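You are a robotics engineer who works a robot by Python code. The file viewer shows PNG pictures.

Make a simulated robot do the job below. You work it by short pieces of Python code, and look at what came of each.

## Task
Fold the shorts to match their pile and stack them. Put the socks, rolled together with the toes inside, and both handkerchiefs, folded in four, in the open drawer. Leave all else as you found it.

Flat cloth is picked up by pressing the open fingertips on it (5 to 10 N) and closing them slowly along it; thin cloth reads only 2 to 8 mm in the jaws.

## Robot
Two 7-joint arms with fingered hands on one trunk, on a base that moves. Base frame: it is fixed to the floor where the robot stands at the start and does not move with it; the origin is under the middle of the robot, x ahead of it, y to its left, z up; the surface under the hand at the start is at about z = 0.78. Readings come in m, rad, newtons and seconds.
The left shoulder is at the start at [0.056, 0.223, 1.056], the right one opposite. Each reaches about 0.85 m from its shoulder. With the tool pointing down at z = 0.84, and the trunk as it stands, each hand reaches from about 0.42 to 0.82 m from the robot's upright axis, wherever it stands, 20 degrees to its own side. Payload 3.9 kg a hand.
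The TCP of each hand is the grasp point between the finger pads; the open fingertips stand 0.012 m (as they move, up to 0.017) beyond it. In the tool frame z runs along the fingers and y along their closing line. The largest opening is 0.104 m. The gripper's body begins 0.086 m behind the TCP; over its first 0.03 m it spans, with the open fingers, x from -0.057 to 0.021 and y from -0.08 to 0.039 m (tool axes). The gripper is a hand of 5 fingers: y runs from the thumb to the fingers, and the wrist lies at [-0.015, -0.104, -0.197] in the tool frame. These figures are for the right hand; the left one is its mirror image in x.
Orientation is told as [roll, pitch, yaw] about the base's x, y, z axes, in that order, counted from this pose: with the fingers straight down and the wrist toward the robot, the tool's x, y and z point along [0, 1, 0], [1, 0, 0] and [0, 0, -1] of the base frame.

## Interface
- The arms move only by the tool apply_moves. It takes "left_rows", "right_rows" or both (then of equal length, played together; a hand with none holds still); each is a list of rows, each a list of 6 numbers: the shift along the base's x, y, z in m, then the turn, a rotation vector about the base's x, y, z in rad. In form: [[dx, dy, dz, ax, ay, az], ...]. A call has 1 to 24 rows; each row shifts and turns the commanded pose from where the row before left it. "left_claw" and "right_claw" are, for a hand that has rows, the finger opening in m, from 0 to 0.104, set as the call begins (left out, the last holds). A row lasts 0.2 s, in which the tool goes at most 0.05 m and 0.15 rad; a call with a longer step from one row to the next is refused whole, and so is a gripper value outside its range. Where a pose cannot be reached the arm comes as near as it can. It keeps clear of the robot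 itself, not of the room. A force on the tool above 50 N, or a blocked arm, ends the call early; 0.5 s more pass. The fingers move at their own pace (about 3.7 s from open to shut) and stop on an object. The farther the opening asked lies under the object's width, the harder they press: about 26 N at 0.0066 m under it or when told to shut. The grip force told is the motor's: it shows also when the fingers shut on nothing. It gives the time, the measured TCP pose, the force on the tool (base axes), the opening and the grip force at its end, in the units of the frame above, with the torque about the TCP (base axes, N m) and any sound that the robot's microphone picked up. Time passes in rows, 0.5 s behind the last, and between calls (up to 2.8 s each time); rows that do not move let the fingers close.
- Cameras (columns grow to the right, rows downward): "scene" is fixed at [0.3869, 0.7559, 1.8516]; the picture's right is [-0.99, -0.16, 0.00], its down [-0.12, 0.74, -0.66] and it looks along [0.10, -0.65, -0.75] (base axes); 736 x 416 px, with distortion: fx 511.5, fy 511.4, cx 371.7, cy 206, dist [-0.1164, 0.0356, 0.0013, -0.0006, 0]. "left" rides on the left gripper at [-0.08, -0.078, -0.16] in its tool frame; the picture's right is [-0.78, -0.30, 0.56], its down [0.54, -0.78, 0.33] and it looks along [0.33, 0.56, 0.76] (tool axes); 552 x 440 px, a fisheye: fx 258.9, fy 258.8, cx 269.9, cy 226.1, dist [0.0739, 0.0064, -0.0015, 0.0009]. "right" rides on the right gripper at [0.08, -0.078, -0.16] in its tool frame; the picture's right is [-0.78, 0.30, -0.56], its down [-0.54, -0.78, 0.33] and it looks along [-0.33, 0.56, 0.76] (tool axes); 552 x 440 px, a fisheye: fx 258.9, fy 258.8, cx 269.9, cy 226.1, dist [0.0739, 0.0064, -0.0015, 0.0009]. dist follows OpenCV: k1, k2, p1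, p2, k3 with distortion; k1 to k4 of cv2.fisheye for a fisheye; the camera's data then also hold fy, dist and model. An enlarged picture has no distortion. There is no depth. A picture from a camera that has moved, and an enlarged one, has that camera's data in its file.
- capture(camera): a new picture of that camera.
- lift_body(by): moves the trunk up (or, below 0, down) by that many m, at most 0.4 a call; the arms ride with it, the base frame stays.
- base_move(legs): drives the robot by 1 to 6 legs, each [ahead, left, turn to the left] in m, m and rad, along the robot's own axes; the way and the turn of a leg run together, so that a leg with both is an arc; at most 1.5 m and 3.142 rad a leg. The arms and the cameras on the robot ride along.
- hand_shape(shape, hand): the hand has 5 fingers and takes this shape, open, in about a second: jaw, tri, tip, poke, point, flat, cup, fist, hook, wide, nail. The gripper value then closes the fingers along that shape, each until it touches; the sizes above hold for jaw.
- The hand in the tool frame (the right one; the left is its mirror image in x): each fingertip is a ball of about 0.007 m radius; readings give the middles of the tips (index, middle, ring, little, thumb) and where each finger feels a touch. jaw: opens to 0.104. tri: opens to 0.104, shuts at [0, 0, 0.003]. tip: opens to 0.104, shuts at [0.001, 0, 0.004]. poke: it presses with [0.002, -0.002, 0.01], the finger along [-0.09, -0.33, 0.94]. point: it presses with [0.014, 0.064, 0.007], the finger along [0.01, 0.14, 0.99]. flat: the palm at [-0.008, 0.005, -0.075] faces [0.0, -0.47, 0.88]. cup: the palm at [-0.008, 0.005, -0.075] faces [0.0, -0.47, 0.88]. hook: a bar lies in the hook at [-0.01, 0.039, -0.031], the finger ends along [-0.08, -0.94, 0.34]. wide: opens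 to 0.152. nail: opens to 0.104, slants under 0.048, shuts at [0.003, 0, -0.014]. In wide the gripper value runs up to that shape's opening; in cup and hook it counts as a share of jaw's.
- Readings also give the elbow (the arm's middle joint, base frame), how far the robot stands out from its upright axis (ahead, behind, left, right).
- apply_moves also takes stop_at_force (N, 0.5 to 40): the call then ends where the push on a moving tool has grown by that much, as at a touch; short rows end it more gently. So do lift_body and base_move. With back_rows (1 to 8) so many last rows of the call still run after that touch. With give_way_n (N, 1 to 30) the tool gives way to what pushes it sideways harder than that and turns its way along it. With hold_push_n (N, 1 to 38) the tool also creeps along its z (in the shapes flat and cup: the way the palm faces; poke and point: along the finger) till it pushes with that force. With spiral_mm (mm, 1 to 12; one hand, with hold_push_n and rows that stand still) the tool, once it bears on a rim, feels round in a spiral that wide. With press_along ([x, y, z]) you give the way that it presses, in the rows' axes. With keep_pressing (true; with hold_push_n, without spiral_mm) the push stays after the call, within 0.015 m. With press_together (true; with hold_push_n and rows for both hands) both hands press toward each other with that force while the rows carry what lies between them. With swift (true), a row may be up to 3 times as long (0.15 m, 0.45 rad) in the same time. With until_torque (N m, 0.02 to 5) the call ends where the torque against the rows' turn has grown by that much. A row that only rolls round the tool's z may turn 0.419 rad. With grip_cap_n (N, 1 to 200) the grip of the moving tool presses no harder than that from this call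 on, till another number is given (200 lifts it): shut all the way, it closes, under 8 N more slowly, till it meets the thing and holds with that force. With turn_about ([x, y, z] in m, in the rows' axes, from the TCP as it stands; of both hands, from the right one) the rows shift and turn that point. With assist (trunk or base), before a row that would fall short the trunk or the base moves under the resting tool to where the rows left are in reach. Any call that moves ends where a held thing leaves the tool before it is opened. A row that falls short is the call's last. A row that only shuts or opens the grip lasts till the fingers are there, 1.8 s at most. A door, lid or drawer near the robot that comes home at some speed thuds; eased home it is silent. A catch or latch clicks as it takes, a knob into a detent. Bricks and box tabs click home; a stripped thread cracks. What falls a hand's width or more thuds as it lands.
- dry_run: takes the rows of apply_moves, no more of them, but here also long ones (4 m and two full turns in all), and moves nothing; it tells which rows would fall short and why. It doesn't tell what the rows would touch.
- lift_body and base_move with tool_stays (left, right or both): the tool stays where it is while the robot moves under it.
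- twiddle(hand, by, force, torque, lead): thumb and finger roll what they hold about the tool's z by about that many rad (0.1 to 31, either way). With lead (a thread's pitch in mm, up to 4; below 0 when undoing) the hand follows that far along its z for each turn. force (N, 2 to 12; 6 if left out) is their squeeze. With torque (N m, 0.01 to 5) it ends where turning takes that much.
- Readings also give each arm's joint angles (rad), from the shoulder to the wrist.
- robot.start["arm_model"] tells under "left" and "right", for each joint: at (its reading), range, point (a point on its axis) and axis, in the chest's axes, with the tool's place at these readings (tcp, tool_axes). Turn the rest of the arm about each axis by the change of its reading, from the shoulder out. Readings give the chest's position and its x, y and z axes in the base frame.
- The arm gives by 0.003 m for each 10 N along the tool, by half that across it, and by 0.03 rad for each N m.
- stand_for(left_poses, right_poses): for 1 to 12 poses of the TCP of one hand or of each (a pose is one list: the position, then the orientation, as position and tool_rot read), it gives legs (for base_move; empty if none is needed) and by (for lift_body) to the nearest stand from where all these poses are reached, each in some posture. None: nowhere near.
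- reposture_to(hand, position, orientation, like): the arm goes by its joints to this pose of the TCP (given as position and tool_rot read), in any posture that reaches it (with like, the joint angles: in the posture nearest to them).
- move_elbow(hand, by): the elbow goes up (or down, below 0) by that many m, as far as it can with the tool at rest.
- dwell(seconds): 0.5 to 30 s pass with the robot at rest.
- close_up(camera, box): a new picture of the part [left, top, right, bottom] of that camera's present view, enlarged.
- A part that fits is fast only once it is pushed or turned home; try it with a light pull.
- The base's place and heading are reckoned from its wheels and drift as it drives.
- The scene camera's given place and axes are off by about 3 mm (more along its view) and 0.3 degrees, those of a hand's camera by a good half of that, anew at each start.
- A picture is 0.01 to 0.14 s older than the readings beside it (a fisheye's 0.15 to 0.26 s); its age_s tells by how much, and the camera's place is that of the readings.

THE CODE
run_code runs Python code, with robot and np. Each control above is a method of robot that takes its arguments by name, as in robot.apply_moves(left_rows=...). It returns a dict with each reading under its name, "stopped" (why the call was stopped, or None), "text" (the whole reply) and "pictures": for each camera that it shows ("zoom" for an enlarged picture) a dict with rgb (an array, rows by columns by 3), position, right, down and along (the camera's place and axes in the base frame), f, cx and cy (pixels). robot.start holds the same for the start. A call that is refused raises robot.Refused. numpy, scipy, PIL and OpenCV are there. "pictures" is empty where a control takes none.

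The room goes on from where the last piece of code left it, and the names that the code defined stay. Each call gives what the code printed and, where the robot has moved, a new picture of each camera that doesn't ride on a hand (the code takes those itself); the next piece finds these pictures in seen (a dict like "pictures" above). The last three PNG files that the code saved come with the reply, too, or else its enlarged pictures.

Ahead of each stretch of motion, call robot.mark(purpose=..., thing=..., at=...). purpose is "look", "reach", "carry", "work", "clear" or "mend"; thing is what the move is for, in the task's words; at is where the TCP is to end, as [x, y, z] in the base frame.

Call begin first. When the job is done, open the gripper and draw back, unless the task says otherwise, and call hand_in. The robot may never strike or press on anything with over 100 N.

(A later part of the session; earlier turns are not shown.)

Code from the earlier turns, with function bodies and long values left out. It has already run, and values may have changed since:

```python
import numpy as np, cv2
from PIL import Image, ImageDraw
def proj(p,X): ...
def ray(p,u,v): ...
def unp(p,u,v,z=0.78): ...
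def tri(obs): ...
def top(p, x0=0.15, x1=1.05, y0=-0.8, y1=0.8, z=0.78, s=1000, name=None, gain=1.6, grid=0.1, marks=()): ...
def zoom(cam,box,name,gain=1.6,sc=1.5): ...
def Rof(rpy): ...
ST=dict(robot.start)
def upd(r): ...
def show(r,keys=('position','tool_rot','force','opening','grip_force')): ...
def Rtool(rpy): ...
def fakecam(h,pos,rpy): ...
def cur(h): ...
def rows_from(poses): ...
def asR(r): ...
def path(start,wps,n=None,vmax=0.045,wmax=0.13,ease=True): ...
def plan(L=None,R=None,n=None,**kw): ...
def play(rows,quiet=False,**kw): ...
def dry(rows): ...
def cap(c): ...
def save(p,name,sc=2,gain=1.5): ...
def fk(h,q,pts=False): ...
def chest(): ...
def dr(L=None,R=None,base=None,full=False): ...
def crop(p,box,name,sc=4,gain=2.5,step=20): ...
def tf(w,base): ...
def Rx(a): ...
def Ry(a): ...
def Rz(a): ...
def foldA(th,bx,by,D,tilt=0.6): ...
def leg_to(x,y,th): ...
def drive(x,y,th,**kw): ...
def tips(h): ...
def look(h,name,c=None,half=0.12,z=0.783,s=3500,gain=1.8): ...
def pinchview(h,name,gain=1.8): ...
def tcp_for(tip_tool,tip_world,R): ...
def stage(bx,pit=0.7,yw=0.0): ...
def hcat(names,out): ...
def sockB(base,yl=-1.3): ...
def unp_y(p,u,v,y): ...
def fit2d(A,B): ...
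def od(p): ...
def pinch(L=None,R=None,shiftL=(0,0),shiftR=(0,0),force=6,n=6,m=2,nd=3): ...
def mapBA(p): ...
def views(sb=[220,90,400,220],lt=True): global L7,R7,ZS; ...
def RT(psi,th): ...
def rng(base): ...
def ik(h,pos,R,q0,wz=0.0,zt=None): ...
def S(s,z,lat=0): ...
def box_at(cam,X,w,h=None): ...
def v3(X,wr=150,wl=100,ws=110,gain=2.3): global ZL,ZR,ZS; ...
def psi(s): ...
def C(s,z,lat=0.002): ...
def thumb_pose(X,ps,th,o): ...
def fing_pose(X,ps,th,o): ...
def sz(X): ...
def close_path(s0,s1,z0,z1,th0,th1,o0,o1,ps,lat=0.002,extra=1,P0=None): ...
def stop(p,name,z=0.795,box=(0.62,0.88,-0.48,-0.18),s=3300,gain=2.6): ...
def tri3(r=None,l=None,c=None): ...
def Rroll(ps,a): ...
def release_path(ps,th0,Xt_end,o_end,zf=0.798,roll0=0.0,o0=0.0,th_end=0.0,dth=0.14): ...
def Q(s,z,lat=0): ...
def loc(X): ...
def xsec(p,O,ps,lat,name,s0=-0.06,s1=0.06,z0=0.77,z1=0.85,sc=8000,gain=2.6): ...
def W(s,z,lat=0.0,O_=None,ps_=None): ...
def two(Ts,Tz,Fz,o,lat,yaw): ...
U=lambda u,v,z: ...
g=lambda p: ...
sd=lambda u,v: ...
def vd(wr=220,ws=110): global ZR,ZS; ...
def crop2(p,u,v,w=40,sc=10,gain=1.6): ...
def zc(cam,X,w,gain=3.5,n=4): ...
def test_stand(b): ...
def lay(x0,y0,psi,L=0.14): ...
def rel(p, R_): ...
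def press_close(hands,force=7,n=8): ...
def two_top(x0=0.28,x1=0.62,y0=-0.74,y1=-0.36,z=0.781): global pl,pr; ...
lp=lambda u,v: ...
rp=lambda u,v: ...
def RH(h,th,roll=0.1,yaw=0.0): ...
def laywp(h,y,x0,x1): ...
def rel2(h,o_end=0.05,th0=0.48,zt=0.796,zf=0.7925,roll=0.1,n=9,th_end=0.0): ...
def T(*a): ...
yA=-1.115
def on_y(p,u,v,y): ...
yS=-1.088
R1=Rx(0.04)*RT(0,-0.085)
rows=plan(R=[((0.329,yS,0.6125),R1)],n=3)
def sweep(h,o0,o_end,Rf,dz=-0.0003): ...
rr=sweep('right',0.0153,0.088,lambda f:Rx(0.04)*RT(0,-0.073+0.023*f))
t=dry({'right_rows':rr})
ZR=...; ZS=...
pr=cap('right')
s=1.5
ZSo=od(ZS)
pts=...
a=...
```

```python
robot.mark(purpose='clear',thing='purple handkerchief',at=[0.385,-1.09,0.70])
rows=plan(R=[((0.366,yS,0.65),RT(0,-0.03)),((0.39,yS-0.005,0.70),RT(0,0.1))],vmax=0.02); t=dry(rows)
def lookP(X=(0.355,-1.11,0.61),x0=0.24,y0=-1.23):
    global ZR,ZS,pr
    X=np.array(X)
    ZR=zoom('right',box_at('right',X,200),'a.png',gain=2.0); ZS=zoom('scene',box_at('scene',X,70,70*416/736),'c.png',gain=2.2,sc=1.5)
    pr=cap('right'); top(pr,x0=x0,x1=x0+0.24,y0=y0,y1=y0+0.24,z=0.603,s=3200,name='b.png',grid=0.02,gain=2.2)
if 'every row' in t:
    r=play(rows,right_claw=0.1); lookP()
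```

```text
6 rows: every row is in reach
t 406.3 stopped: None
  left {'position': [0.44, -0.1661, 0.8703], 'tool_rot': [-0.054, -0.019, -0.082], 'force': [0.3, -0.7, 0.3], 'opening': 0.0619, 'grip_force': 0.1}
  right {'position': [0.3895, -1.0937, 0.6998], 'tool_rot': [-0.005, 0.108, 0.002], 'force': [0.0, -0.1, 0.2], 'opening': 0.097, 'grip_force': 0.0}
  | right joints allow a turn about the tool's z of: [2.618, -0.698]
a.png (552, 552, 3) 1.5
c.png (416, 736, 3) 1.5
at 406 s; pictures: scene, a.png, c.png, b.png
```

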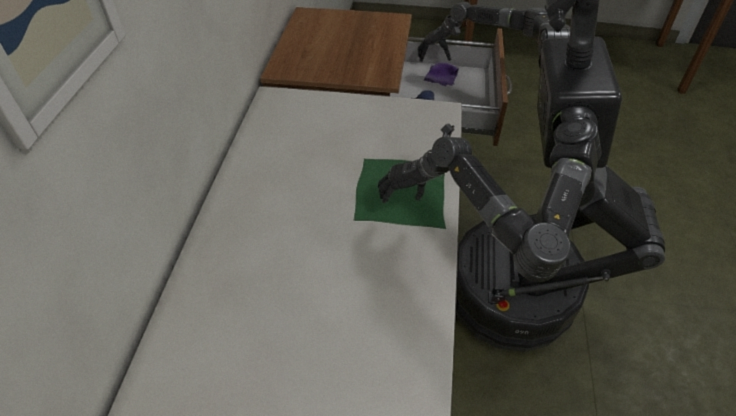

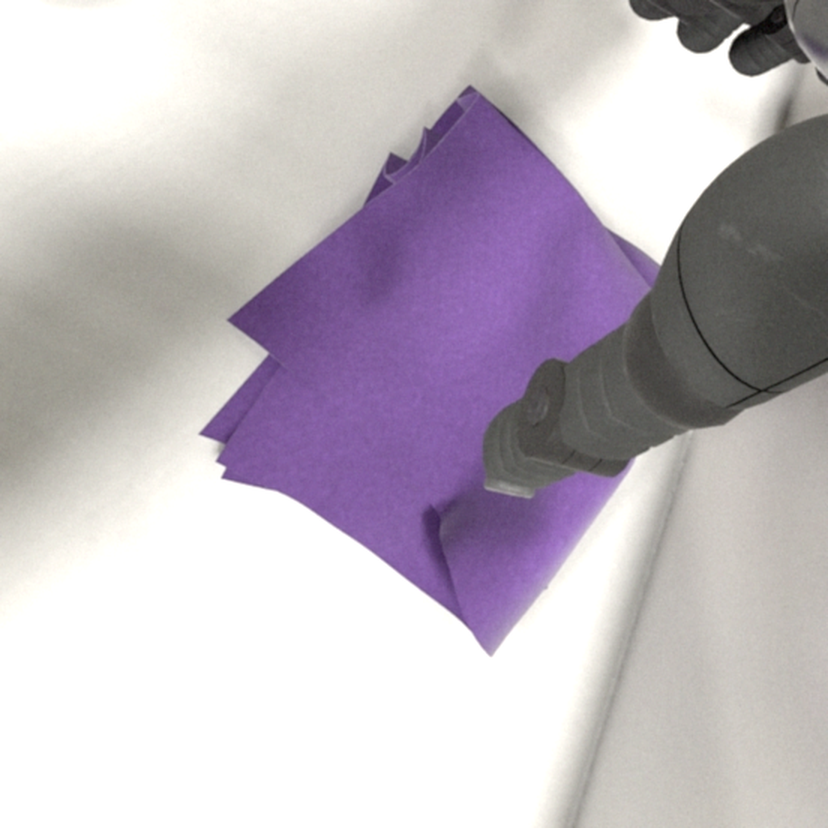

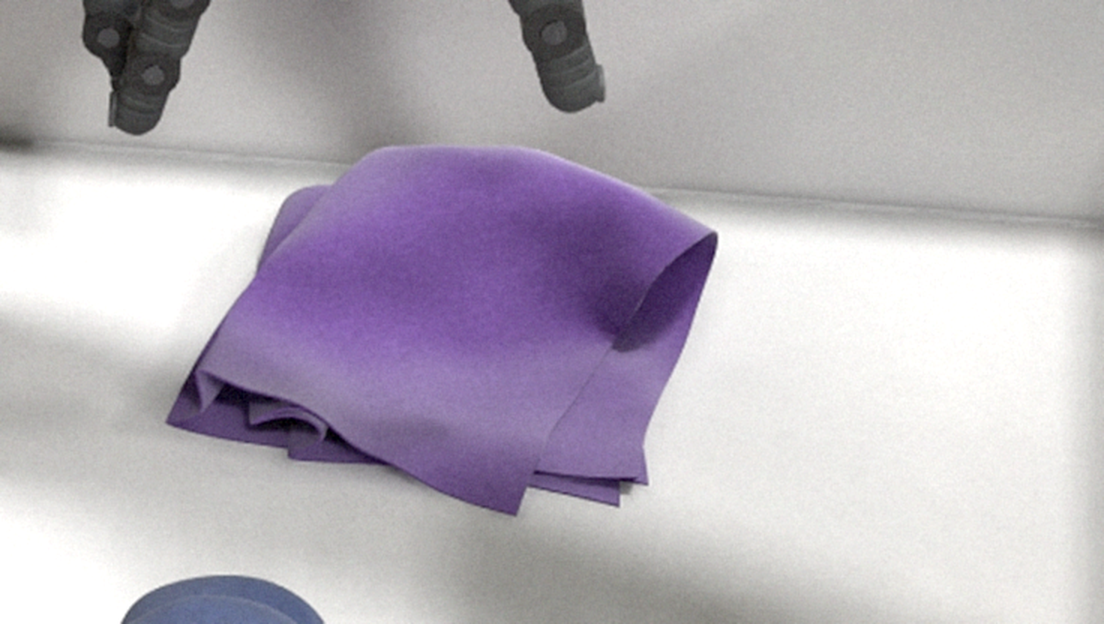

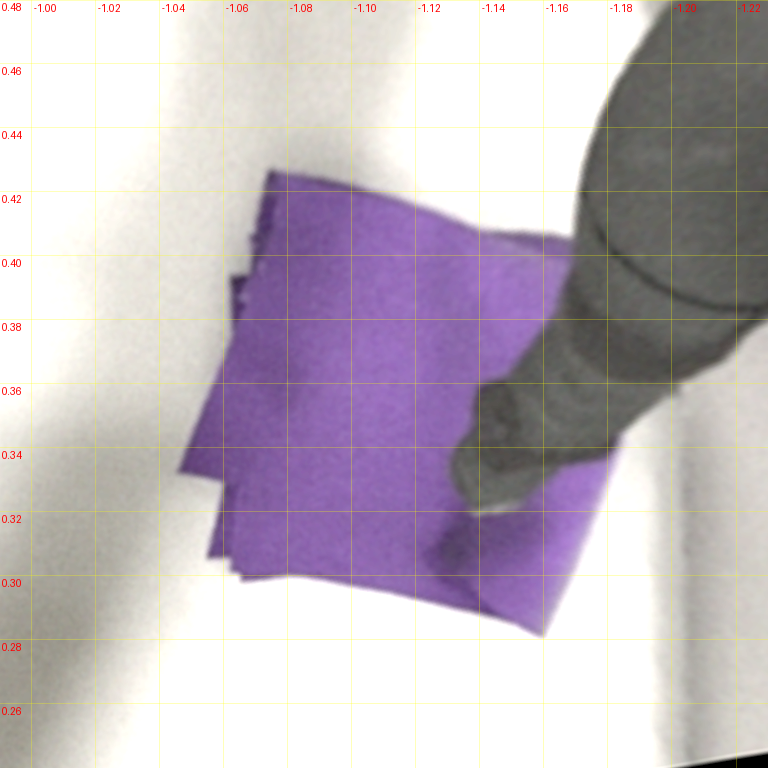

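```python
s=1.5; ZSo=od(ZS)
pts={'L1':((228,320),(516,515)),'L4':((200,434),(618,504)),'L2':((222,478),(648,484)),'far top corner':((491,656),(717,235)),'fold':((469,86),(167,424)),'dimple':((438,515),(620,340))}
for k,(a,b) in pts.items(): 
    X,e=tri([(ZR,a[0]/s,a[1]/s),(ZSo,b[0]/s,b[1]/s)]); print(k,np.round(X,4),e)
# silhouette kinks
for b in [(520,148),(380,148),(330,185),(300,188)]:
    for a in [(632,462)]:
        X,e=tri([(ZR,a[0]/s,a[1]/s),(ZSo,b[0]/s,b[1]/s)]); print(b,a,np.round(X,4),e)
    print([np.round(on_y(ZSo,b[0]/s,b[1]/s,y),3) for y in(-1.15,-1.165,-1.18)])
for a in (-0.45,-0.65):
    Rw=Rz(-0.18)*Rx(a)*Ry(0.05)
    print(a,dr(R=[((0.345,-1.13,0.67),Rw),((0.335,-1.165,0.612),Rw),((0.335,-1.14,0.68),Rw)]))
```

```text
L1 [ 0.3352 -1.0466  0.6015] [array([ 4.6, -7.1]), array([7.6, 0.7])]
L4 [ 0.3082 -1.0554  0.6021] [array([ 4.5, -8.5]), array([ 8. , -0.3])]
L2 [ 0.3007 -1.0662  0.6019] [array([ 4.1, -8.4]), array([ 7.6, -0.6])]
far top corner [ 0.2882 -1.1454  0.6295] [array([ 1.9, -9.4]), array([ 7.3, -1.6])]
fold [ 0.4314 -1.077   0.5984] [array([ 4.6, -4.4]), array([6.7, 4.1])]
dimple [ 0.3111 -1.1261  0.606 ] [array([ 2.8, -7.4]), array([ 7.2, -0.3])]
(520, 148) (632, 462) [ 0.3438 -1.1622  0.6394] [array([ 3.3, -6.9]), array([7.2, 1.4])]
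[array([ 0.347, -1.15 ,  0.648]), array([ 0.347, -1.165,  0.638]), array([ 0.346, -1.18 ,  0.629])]
(380, 148) (632, 462) [ 0.3632 -1.172   0.6275] [array([ 20.2, -45.9]), array([51.7,  9.6])]
[array([ 0.385, -1.15 ,  0.644]), array([ 0.385, -1.165,  0.635]), array([ 0.385, -1.18 ,  0.625])]
(330, 185) (632, 462) [ 0.3701 -1.1875  0.6041] [array([ 22.6, -52.9]), array([64.7, 11.3])]
[array([ 0.397, -1.15 ,  0.631]), array([ 0.397, -1.165,  0.622]), array([ 0.398, -1.18 ,  0.612])]
(300, 188) (632, 462) [ 0.3743 -1.1898  0.6008] [array([ 25. , -59.8]), array([74.1, 12.4])]
[array([ 0.406, -1.15 ,  0.63 ]), array([ 0.406, -1.165,  0.62 ]), array([ 0.406, -1.18 ,  0.61 ])]
-0.45 every row is in reach
-0.65 every row is in reach
at 406 s; pictures: scene
```

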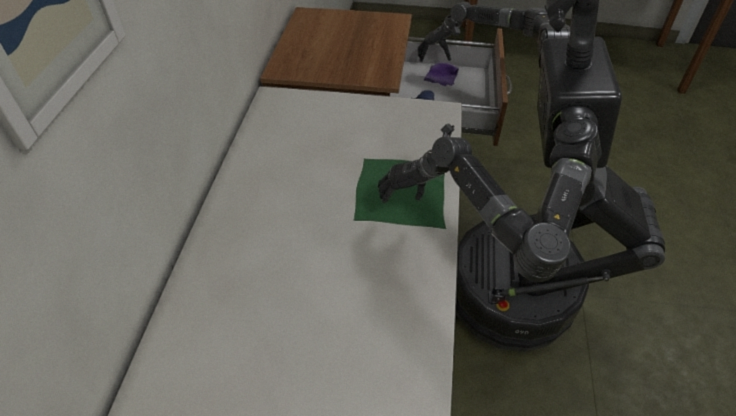

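```python
Rw=Rz(-0.2)*Rx(-0.62)
robot.mark(purpose='mend',thing='purple handkerchief (lay the far edge flat)',at=[0.34,-1.162,0.614])
rows=plan(R=[((0.36,-1.115,0.685),Rz(-0.12)*Rx(-0.35)*Ry(0.03)),((0.343,-1.137,0.655),Rw)],n=8); t=dry(rows)
if 'every row' in t:
    r=play(rows,right_claw=0.055); print(tips('right'),ST['right_elbow'])
    X=np.array([0.35,-1.12,0.62])
    ZR=zoom('right',box_at('right',X,220),'a.png',gain=2.0); ZS=zoom('scene',box_at('scene',X+[-0.05,0,0.05],140,140*416/736),'c.png',gain=2.2,sc=1.5)
```

```text
8 rows: every row is in reach
t 408.4 stopped: None
  left {'position': [0.4396, -0.1658, 0.8708], 'tool_rot': [-0.054, -0.021, -0.08], 'force': [0.6, -0.5, 0.4], 'opening': 0.0619, 'grip_force': 0.0}
  right {'position': [0.3433, -1.1364, 0.6559], 'tool_rot': [-0.621, -0.002, -0.195], 'force': [1.4, 2.1, 0.3], 'opening': 0.0546, 'grip_force': 0.0}
  | right joints allow a turn about the tool's z of: [3.142, -2.443]
[[ 0.37708239 -1.14089729  0.6491543 ]
 [ 0.37509801 -1.15393463  0.65944166]
 [ 0.37278602 -1.16448905  0.67098111]
 [ 0.37350886 -1.17094403  0.69103082]
 [ 0.30812992 -1.13128002  0.65366814]] [-0.021, -0.951, 0.919]
a.png (552, 552, 3) 1.5
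c.png (416, 736, 3) 1.5
at 408 s; pictures: scene, a.png, c.png
```

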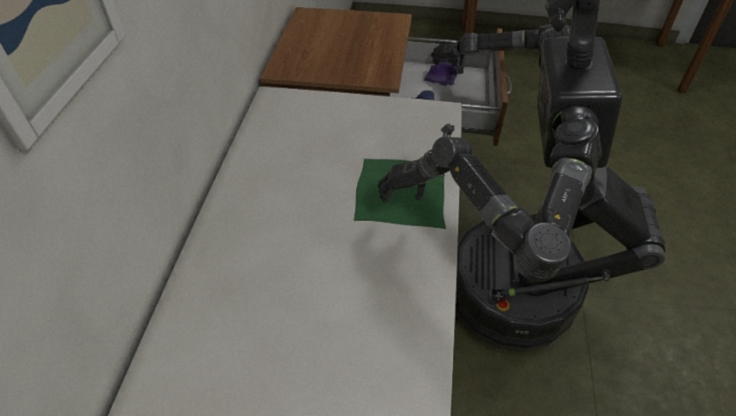

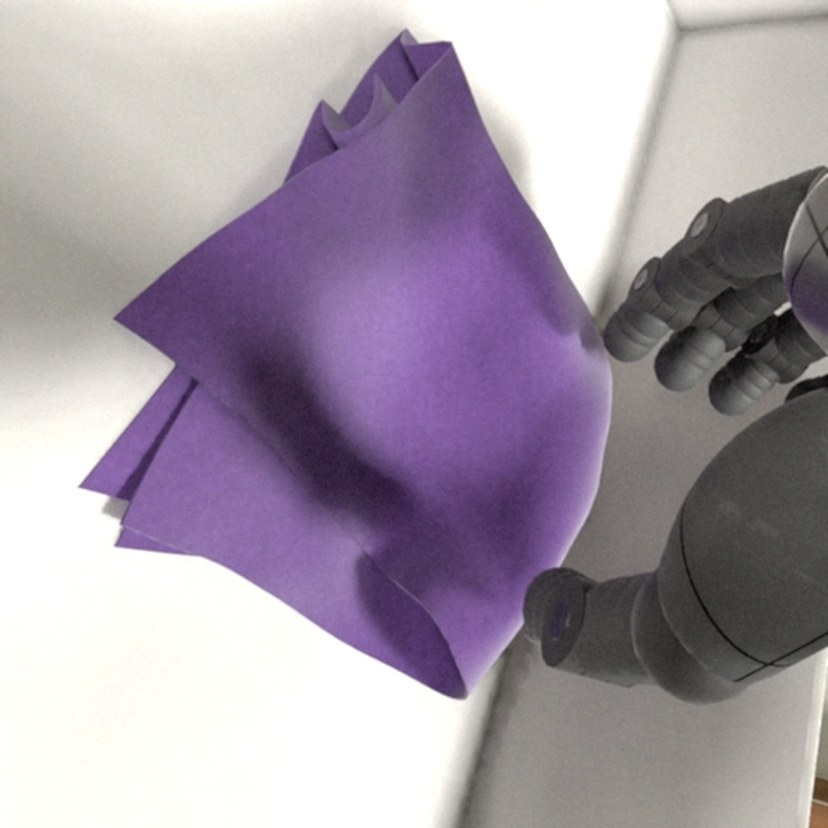

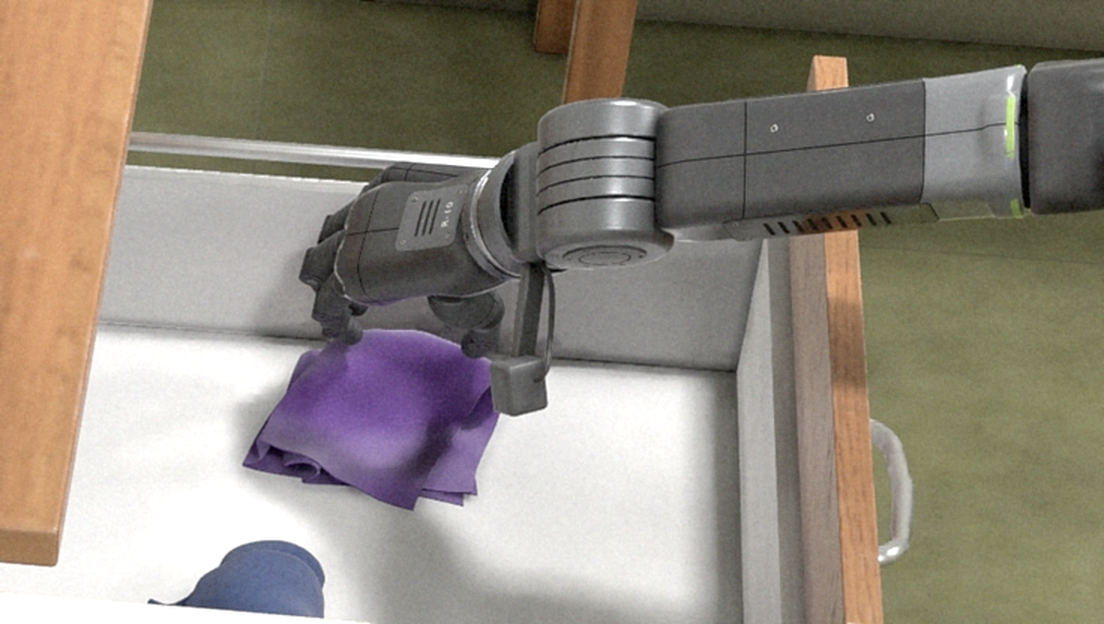

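```python
r=upd(robot.move_elbow(hand='right',by=0.04)); print(ST['right_elbow'], r['stopped'])
Rw2=Rz(-0.1)*Rx(-0.62)
rows=plan(R=[((0.341,-1.146,0.637),Rz(-0.15)*Rx(-0.62)),((0.339,-1.158,0.617),Rw2)],n=6); t=dry(rows)
if 'every row' in t:
    r=play(rows,stop_at_force=4.0); print(tips('right'),ST['right_elbow'],ST.get('right_touch'))
    X=np.array([0.35,-1.12,0.61])
    ZR=zoom('right',box_at('right',X,280),'a.png',gain=2.0); ZS=zoom('scene',box_at('scene',X+[-0.05,0,0.05],140,140*416/736),'c.png',gain=2.2,sc=1.5)
```

```text
[-0.01, -0.967, 0.954] None
6 rows: every row is in reach
t 411.6 stopped: None
  left {'position': [0.4395, -0.1655, 0.8708], 'tool_rot': [-0.054, -0.021, -0.082], 'force': [0.7, -0.5, 0.5], 'opening': 0.0619, 'grip_force': 0.1}
  right {'position': [0.3392, -1.1574, 0.6175], 'tool_rot': [-0.616, -0.002, -0.101], 'force': [1.6, 2.6, 2.2], 'opening': 0.0546, 'grip_force': 0.1}
  | right joints allow a turn about the tool's z of: [2.793, -0.175]
[[ 0.37325878 -1.15867269  0.61076505]
 [ 0.37250183 -1.17188976  0.62098641]
 [ 0.371185   -1.18267187  0.63247171]
 [ 0.3725005  -1.18913015  0.6524902 ]
 [ 0.30370573 -1.15559297  0.61525921]] [-0.004, -0.962, 0.939] [None, None, None, None, [0.0032, -0.0157, 0.0128]]
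a.png (552, 552, 3) 1.5
c.png (416, 736, 3) 1.5
at 412 s; pictures: scene, a.png, c.png
```

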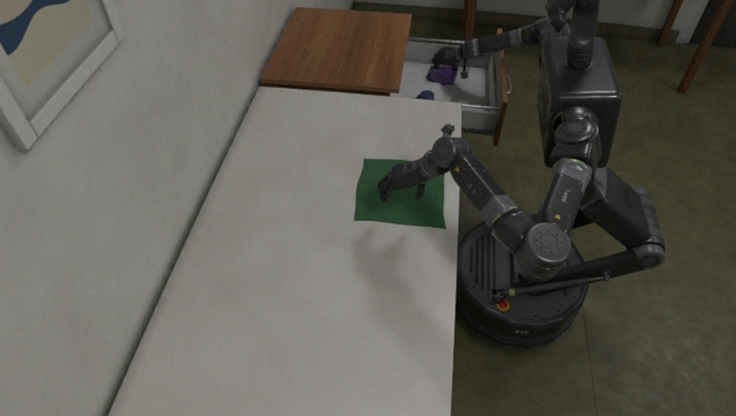

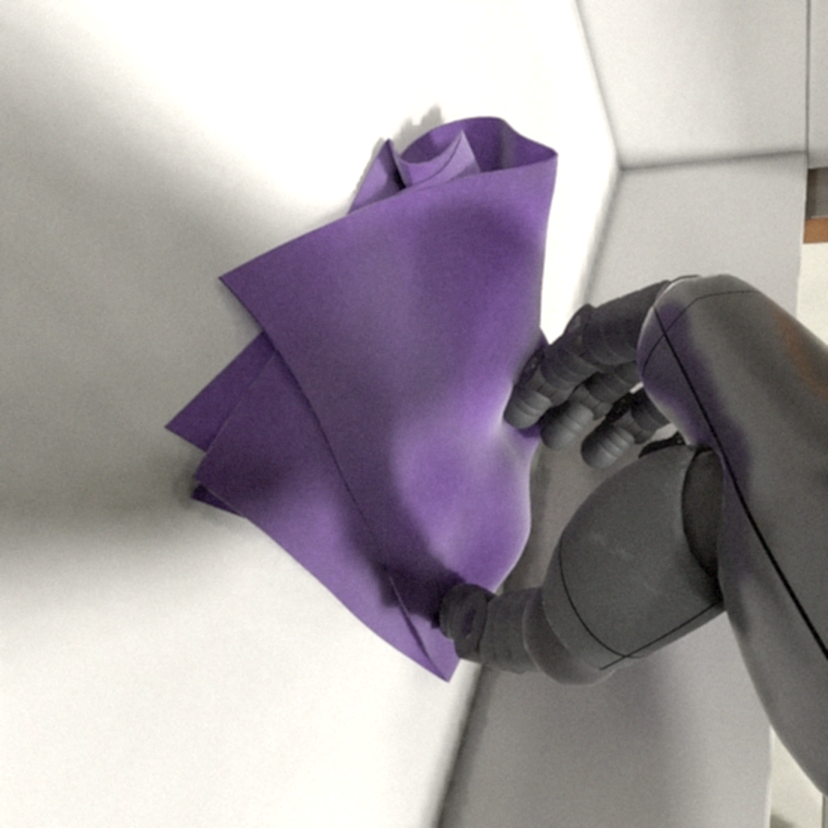

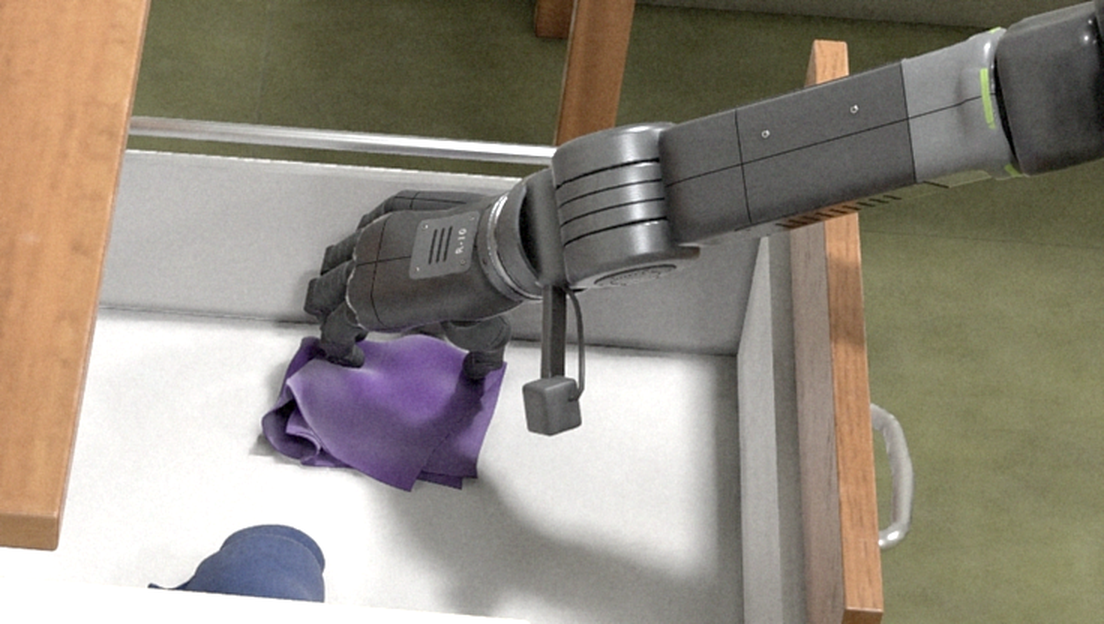

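```python
robot.mark(purpose='clear',thing='purple handkerchief',at=[0.35,-1.13,0.70])
rows=plan(R=[((0.34,-1.153,0.65),Rw2),((0.355,-1.135,0.70),Rz(-0.1)*Rx(-0.3)*Ry(0.05))],vmax=0.02); t=dry(rows)
if 'every row' in t:
    r=play(rows); lookP()
```

```text
6 rows: every row is in reach
t 413.4 stopped: None
  left {'position': [0.4397, -0.1659, 0.8708], 'tool_rot': [-0.054, -0.021, -0.082], 'force': [0.8, -0.6, 0.5], 'opening': 0.0619, 'grip_force': 0.1}
  right {'position': [0.3553, -1.136, 0.699], 'tool_rot': [-0.304, 0.049, -0.115], 'force': [1.0, 0.7, 0.0], 'opening': 0.055, 'grip_force': 0.0}
  | right joints allow a turn about the tool's z of: [0.0, 0.0]
a.png (552, 552, 3) 1.5
c.png (416, 736, 3) 1.5
at 413 s; pictures: scene, a.png, c.png, b.png
```

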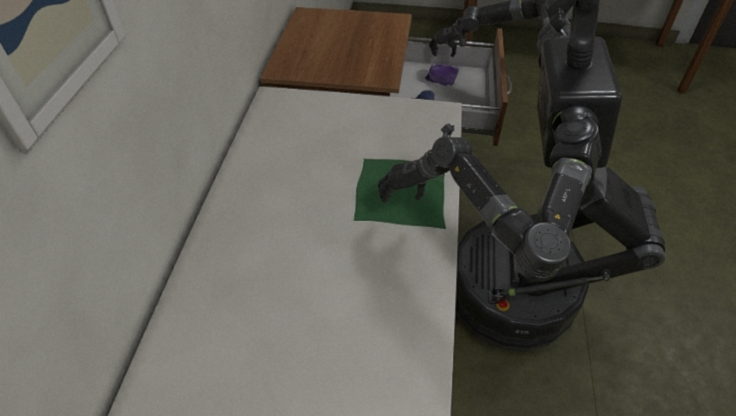

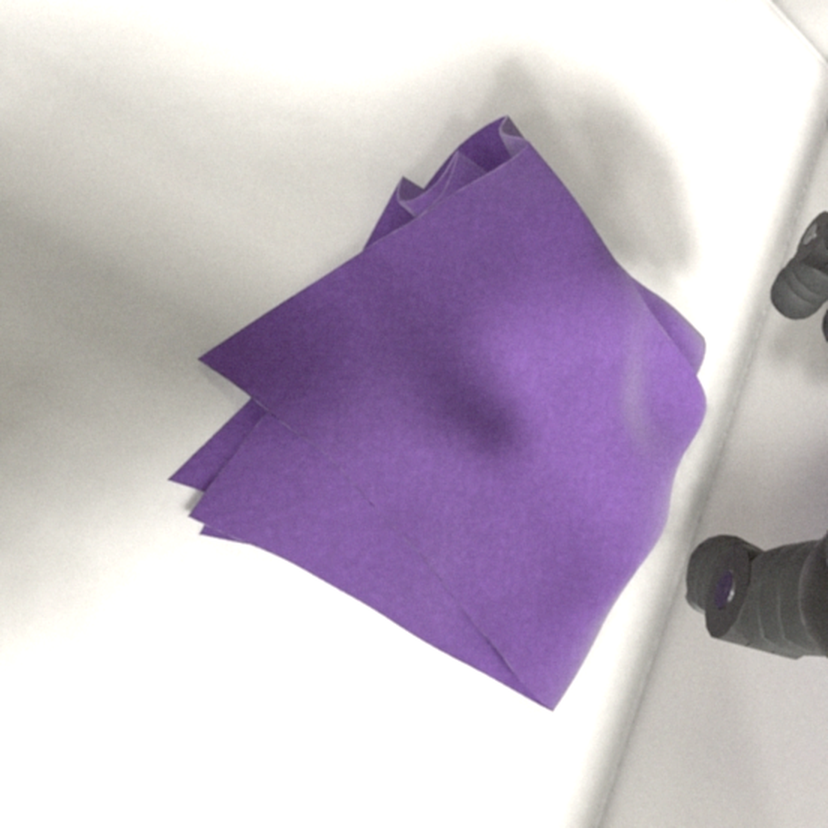

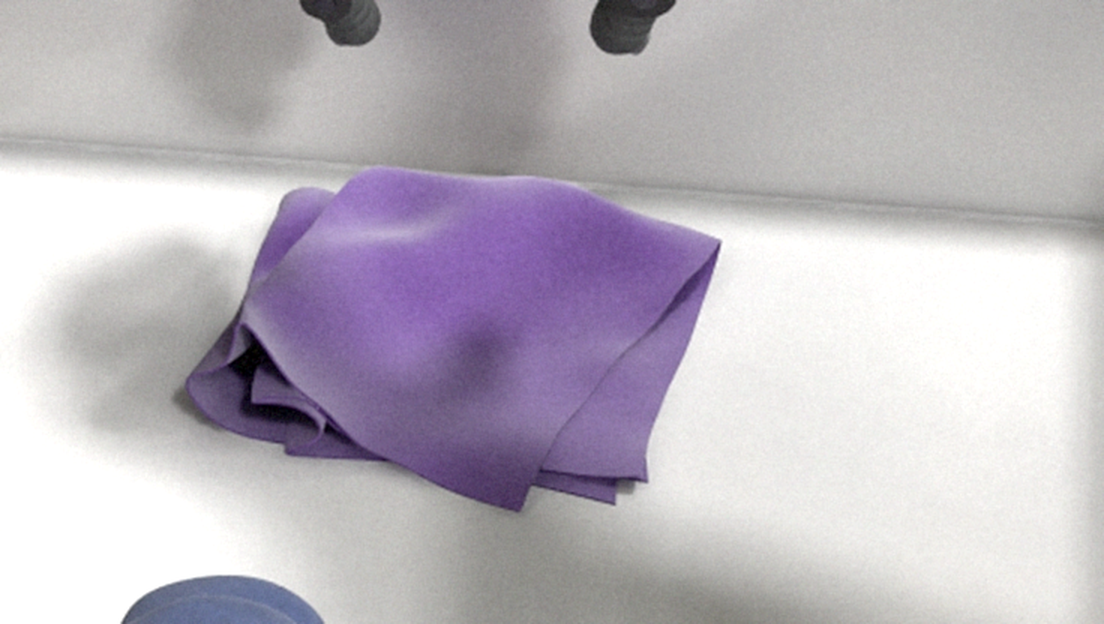

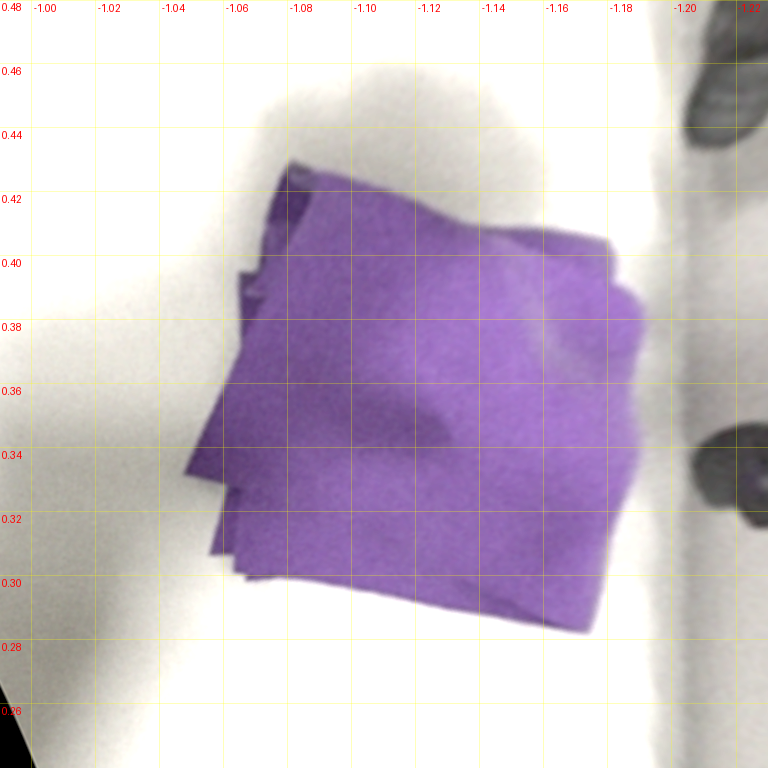

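```python
s=1.5; ZSo=od(ZS)
pts={'L1':((199,359),(520,511)),'L4':((168,480),(615,502)),'L2':((189,516),(648,481)),'L3':((201,533),(648,481)),'far top corner':((553,710),(721,240)),'fold':((506,117),(187,384)),'Ztop':((528,142),(245,323)),'farhump':((707,405),(372,167)),'far2':((665,525),(535,178)),'farfold':((704,345),(292,190))}
for k,(a,b) in pts.items(): 
    X,e=tri([(ZR,a[0]/s,a[1]/s),(ZSo,b[0]/s,b[1]/s)]); print(k,np.round(X,4),e, np.round(unp(ZR,a[0]/s,a[1]/s,0.602),4))
print(ST['right_joint angles']); print([j['range'] for j in robot.start['arm_model']['right']['joints']] if 'joints' in robot.start['arm_model']['right'] else robot.start['arm_model']['right'])
```

```text
L1 [ 0.3345 -1.0489  0.6007] [array([ 6.4, -6.9]), array([6.8, 2. ])] [ 0.3314 -1.0482  0.602 ]
L4 [ 0.3091 -1.0566  0.6012] [array([ 6.4, -8.7]), array([7.5, 1.1])] [ 0.3061 -1.0562  0.602 ]
L2 [ 0.3023 -1.0632  0.6044] [array([ 3.4, -4.9]), array([4.1, 0.4])] [ 0.3006 -1.0637  0.602 ]
L3 [ 0.3009 -1.0681  0.6009] [array([ 5.4, -8.1]), array([6.9, 0.7])] [ 0.2981 -1.0676  0.602 ]
far top corner [ 0.2854 -1.1675  0.613 ] [array([ 2.8, -8.6]), array([ 7.8, -0.1])] [ 0.2814 -1.1758  0.602 ]
fold [ 0.4282 -1.0809  0.6089] [array([ 4.8, -2.6]), array([4. , 4.1])] [ 0.4296 -1.0819  0.602 ]
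Ztop [ 0.4145 -1.0825  0.6288] [array([ 4.4, -2.4]), array([3.4, 3.6])] [ 0.4272 -1.0915  0.602 ]
farhump [ 0.3843 -1.1886  0.6108] [array([ 4.9, -3. ]), array([4.6, 5.2])] [ 0.3848 -1.1934  0.602 ]
far2 [ 0.3398 -1.1807  0.6181] [array([ 2.5, -2.7]), array([3.3, 1.9])] [ 0.3412 -1.193   0.602 ]
farfold [ 0.4058 -1.1843  0.6039] [array([ 5.2, -2.8]), array([4.6, 5.9])] [ 0.4036 -1.183   0.602 ]
[-0.869, 1.438, 0.59, 1.395, 1.278, -0.499, -0.059]
{'at': [0.27576, 2.56005, -0.45152, 2.48029, 1.20724, -0.22358, 1.24913], 'range': [[-1.15192, 2.96706], [-0.40143, 2.56563], [-2.56563, 2.56563], [0.03491, 2.51327], [-2.86234, 2.86234], [-2.00713, 2.00713], [-3.00197, 3.00197]], 'point': [[0.0387, -0.152, 0.0007], [0.0387, -0.2215, 0.0008], [0.0162, -0.2754, 0.0799], [-0.0175, -0.4083, 0.2647], [0.0671, -0.4006, 0.2143], [0.2218, -0.3577, 0.0858], [0.2614, -0.3578, 0.0477]], 'axis': [[-0.0002, -1.0, 0.0015], [-0.9619, -0.0002, -0.2733], [-0.2285, -0.5481, 0.8046], [0.2848, 0.7527, 0.5936], [0.752, 0.2086, -0.6253], [0.6568, -0.316, 0.6846], [0.7212, -0.0017, -0.6927]], 'slides': [False, False, False, False, False, False, False], 'tcp': [0.3563, -0.3431, -0.0924], 'tool_axes': [[0.0012, 1.0, -0.0012], [0.9873, -0.001, 0.1591], [0.1591, -0.0014, -0.9873]]}
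at 413 s; pictures: none, as the robot has not moved
```

```python
Ri=Rx(-0.55)*Ry(0.28)
loc=np.array(ST['right_fingertips'][0]); print(loc)
P1=tcp_for(loc,np.array([0.3375,-1.0555,0.622]),Ri); print(P1)
wp=[((0.325,-1.08,0.67),Rx(-0.45)*Ry(0.2)),(P1,Ri)]
rows=plan(R=wp,vmax=0.022); t=dry(rows)
print(dr(R=wp+[(P1+[0,0,-0.014],Ri),(P1+[-0.025,0.004,-0.014],Ri),(P1+[-0.025,0.004,0.06],Ri)]))
if 'every row' in t:
    robot.mark(purpose='mend',thing='purple handkerchief (top corner back on the others)',at=[float(v) for v in P1+[-0.025,0.004,-0.014]])
    r=play(rows); print(tips('right'),ST['right_elbow'])
    X=np.array([0.335,-1.06,0.605])
    ZR=zoom('right',box_at('right',X,160),'a.png',gain=2.2)
    pr=cap('right'); tp=tips('right')[0]
    top(pr,x0=0.27,x1=0.41,y0=-1.12,y1=-0.98,z=0.602,s=5500,name='b.png',grid=0.01,gain=2.6,marks=[tp])
```

```text
[0.0065 0.0354 0.0041]
[ 0.3046117  -1.05386841  0.63709693]
7 rows: every row is in reach
every row is in reach
t 415.4 stopped: None
  left {'position': [0.4397, -0.1656, 0.8707], 'tool_rot': [-0.054, -0.021, -0.08], 'force': [0.5, -0.5, 0.3], 'opening': 0.0619, 'grip_force': 0.1}
  right {'position': [0.3044, -1.0527, 0.6378], 'tool_rot': [-0.559, 0.236, -0.145], 'force': [1.2, 1.8, -0.1], 'opening': 0.055, 'grip_force': 0.1}
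  | right joints allow a turn about the tool's z of: [3.665, -1.396]
[[ 0.33733787 -1.05413814  0.62279171]
 [ 0.33670812 -1.0687718   0.63241458]
 [ 0.33736443 -1.0804862   0.64300902]
 [ 0.34275619 -1.08877497  0.66162098]
 [ 0.26948251 -1.04927323  0.64389557]] [0.024, -0.985, 1.024]
a.png (552, 552, 3) 1.5
at 415 s; pictures: scene, a.png, b.png
```

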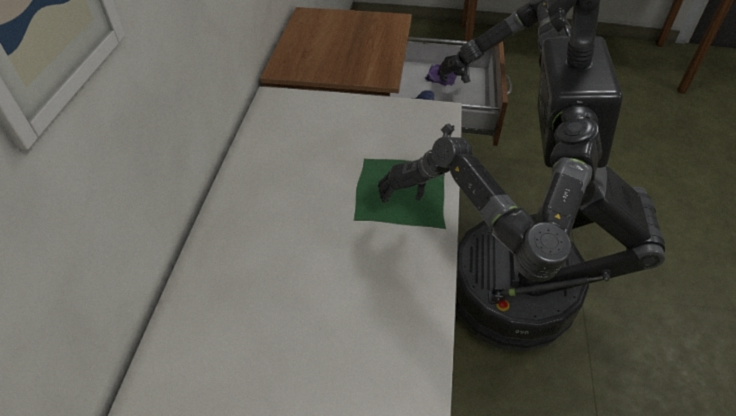

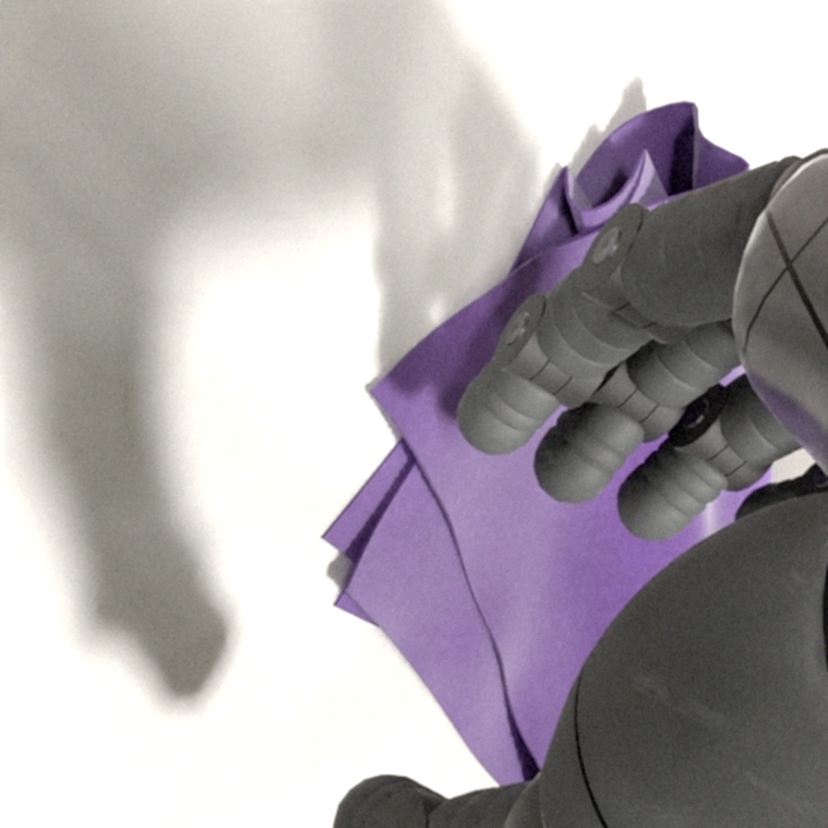

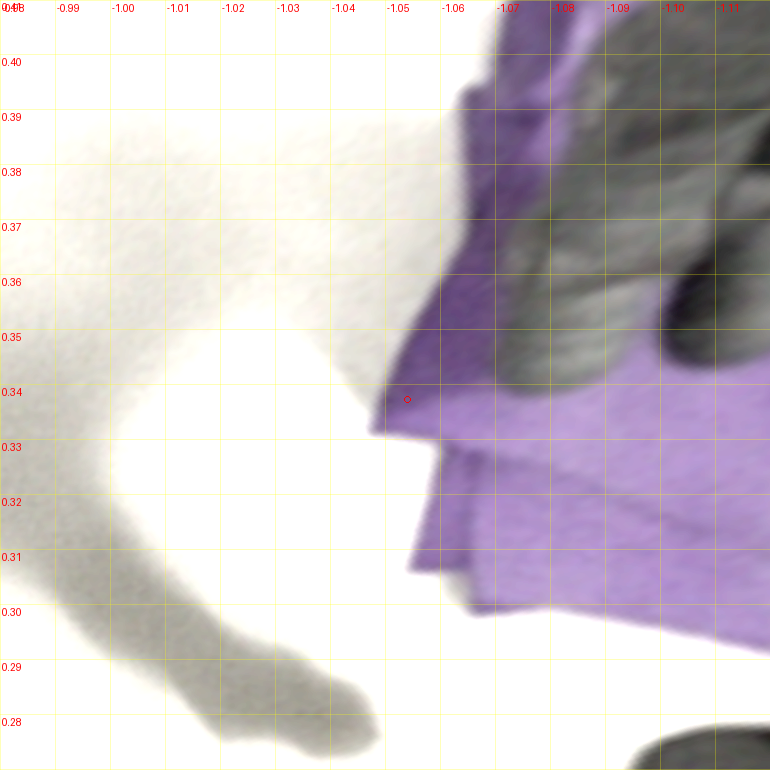

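```python
r=upd(robot.apply_moves(right_rows=[[0,-0.0007,-0.007,0,0,0],[0,0,-0.004,0,0,0],[0,0,-0.002,0,0,0],[0,0,-0.002,0,0,0],[0,0,-0.001,0,0,0]],stop_at_force=2.0)); show(r); print(tips('right')[0])
if r['stopped']:
    r=upd(robot.apply_moves(right_rows=[[-0.002,0,-0.0004,0,0,0]]+[[-0.0046,0.0005,0,0,0,0]]*5)); show(r); print(tips('right')[0])
X=np.array([0.345,-1.08,0.605])
ZR=zoom('right',box_at('right',X,220),'a.png',gain=2.2); ZS=zoom('scene',box_at('scene',[0.355,-1.11,0.61],70,70*416/736),'c.png',gain=2.2,sc=1.5)
```

```text
t 417.2 stopped: stopped in row 5 (right hand): the force on the tool changed by as much as was asked; the commanded pose now lies on the row's line, as far along as the tool got
  left {'position': [0.4397, -0.1656, 0.8706], 'tool_rot': [-0.054, -0.021, -0.082], 'force': [0.7, -0.8, 0.4], 'opening': 0.0619, 'grip_force': 0.0}
  right {'position': [0.3049, -1.0538, 0.6233], 'tool_rot': [-0.559, 0.236, -0.145], 'force': [1.2, 1.9, 1.1], 'opening': 0.0546, 'grip_force': 0.1}
  | right joints allow a turn about the tool's z of: [3.491, -3.142]
  | stopped in row 5 (right hand): the force on the tool changed by as much as was asked; the commanded pose now lies on the row's line, as far along as the tool got
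[ 0.33642207 -1.05514916  0.60882799]
t 418.7 stopped: None
  left {'position': [0.4395, -0.1656, 0.8708], 'tool_rot': [-0.054, -0.021, -0.082], 'force': [0.6, -0.6, 0.6], 'opening': 0.0619, 'grip_force': 0.2}
  right {'position': [0.2802, -1.0509, 0.6241], 'tool_rot': [-0.562, 0.236, -0.143], 'force': [2.0, 1.7, 2.2], 'opening': 0.055, 'grip_force': 0.1}
  | right joints allow a turn about the tool's z of: [3.665, -1.396]
[ 0.31171959 -1.0522058   0.60961863]
a.png (552, 552, 3) 1.5
c.png (416, 736, 3) 1.5
at 419 s; pictures: scene, a.png, c.png
```

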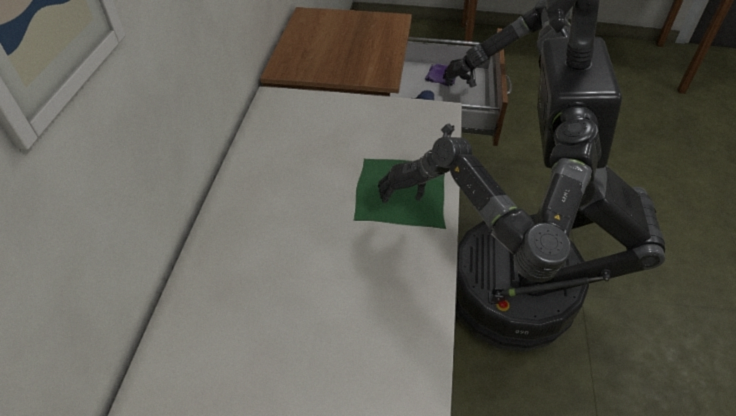

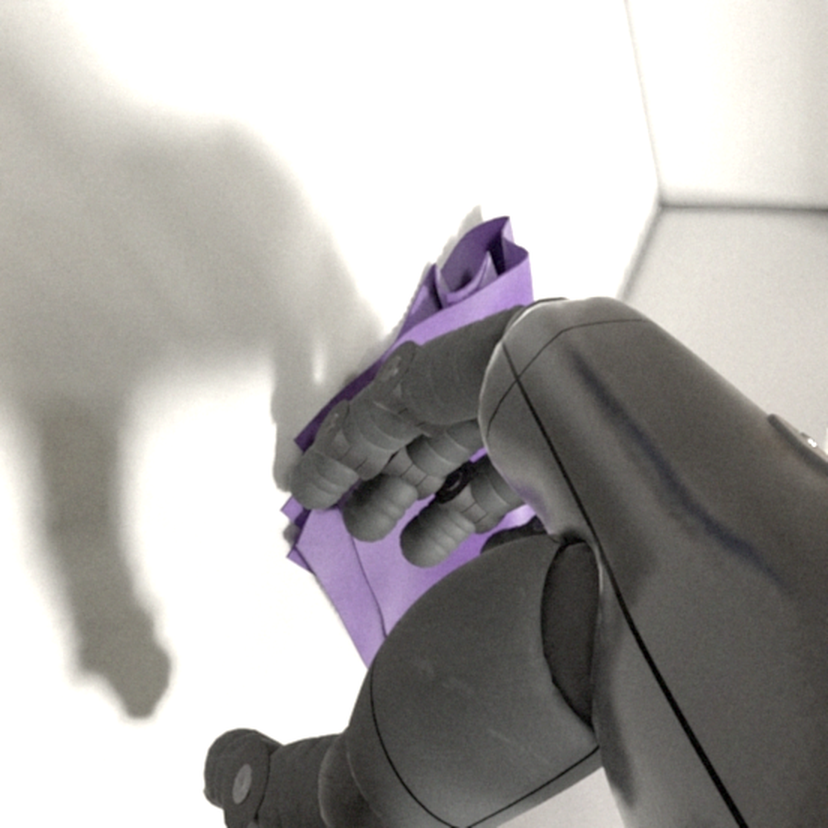

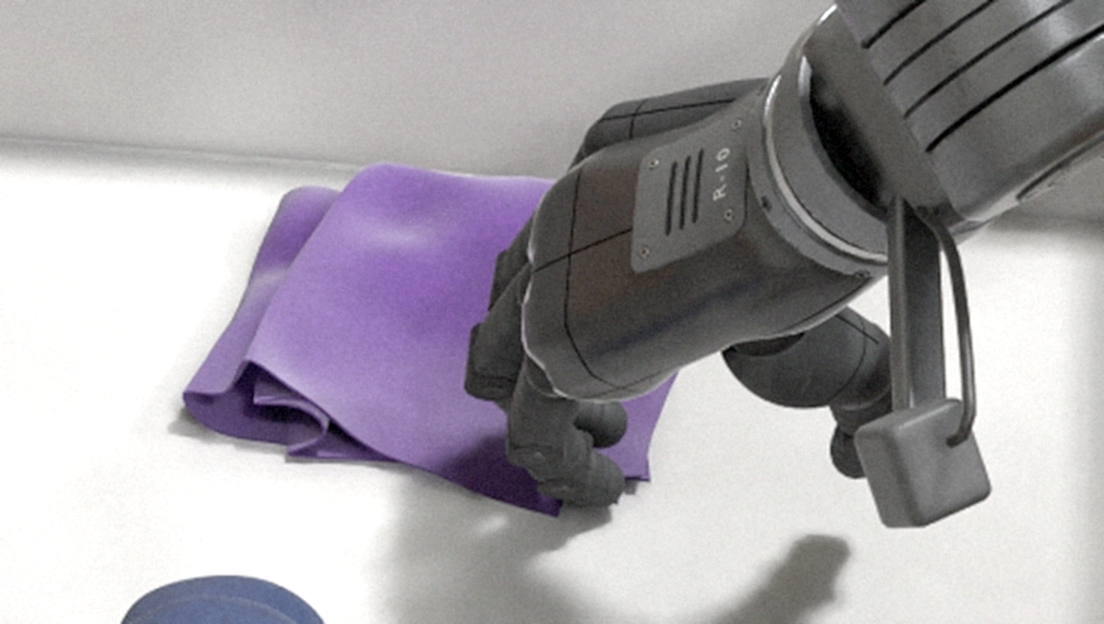

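```python
robot.mark(purpose='clear',thing='purple handkerchief',at=[0.34,-1.08,0.74])
rows=plan(R=[((0.283,-1.05,0.66),Ri),((0.34,-1.08,0.74),Rx(-0.2)*Ry(0.15))],vmax=0.028); t=dry(rows)
if 'every row' in t:
    r=play(rows,right_claw=0.08); lookP()
```

```text
6 rows: every row is in reach
t 420.9 stopped: None
  left {'position': [0.4397, -0.1659, 0.8708], 'tool_rot': [-0.054, -0.021, -0.082], 'force': [0.7, -0.7, 0.4], 'opening': 0.0619, 'grip_force': 0.0}
  right {'position': [0.3391, -1.0805, 0.7376], 'tool_rot': [-0.204, 0.154, -0.032], 'force': [0.8, 0.8, -0.1], 'opening': 0.0808, 'grip_force': 0.0}
  | right joints allow a turn about the tool's z of: [2.793, -1.396]
a.png (552, 552, 3) 1.5
c.png (416, 736, 3) 1.5
at 421 s; pictures: scene, a.png, c.png, b.png
```

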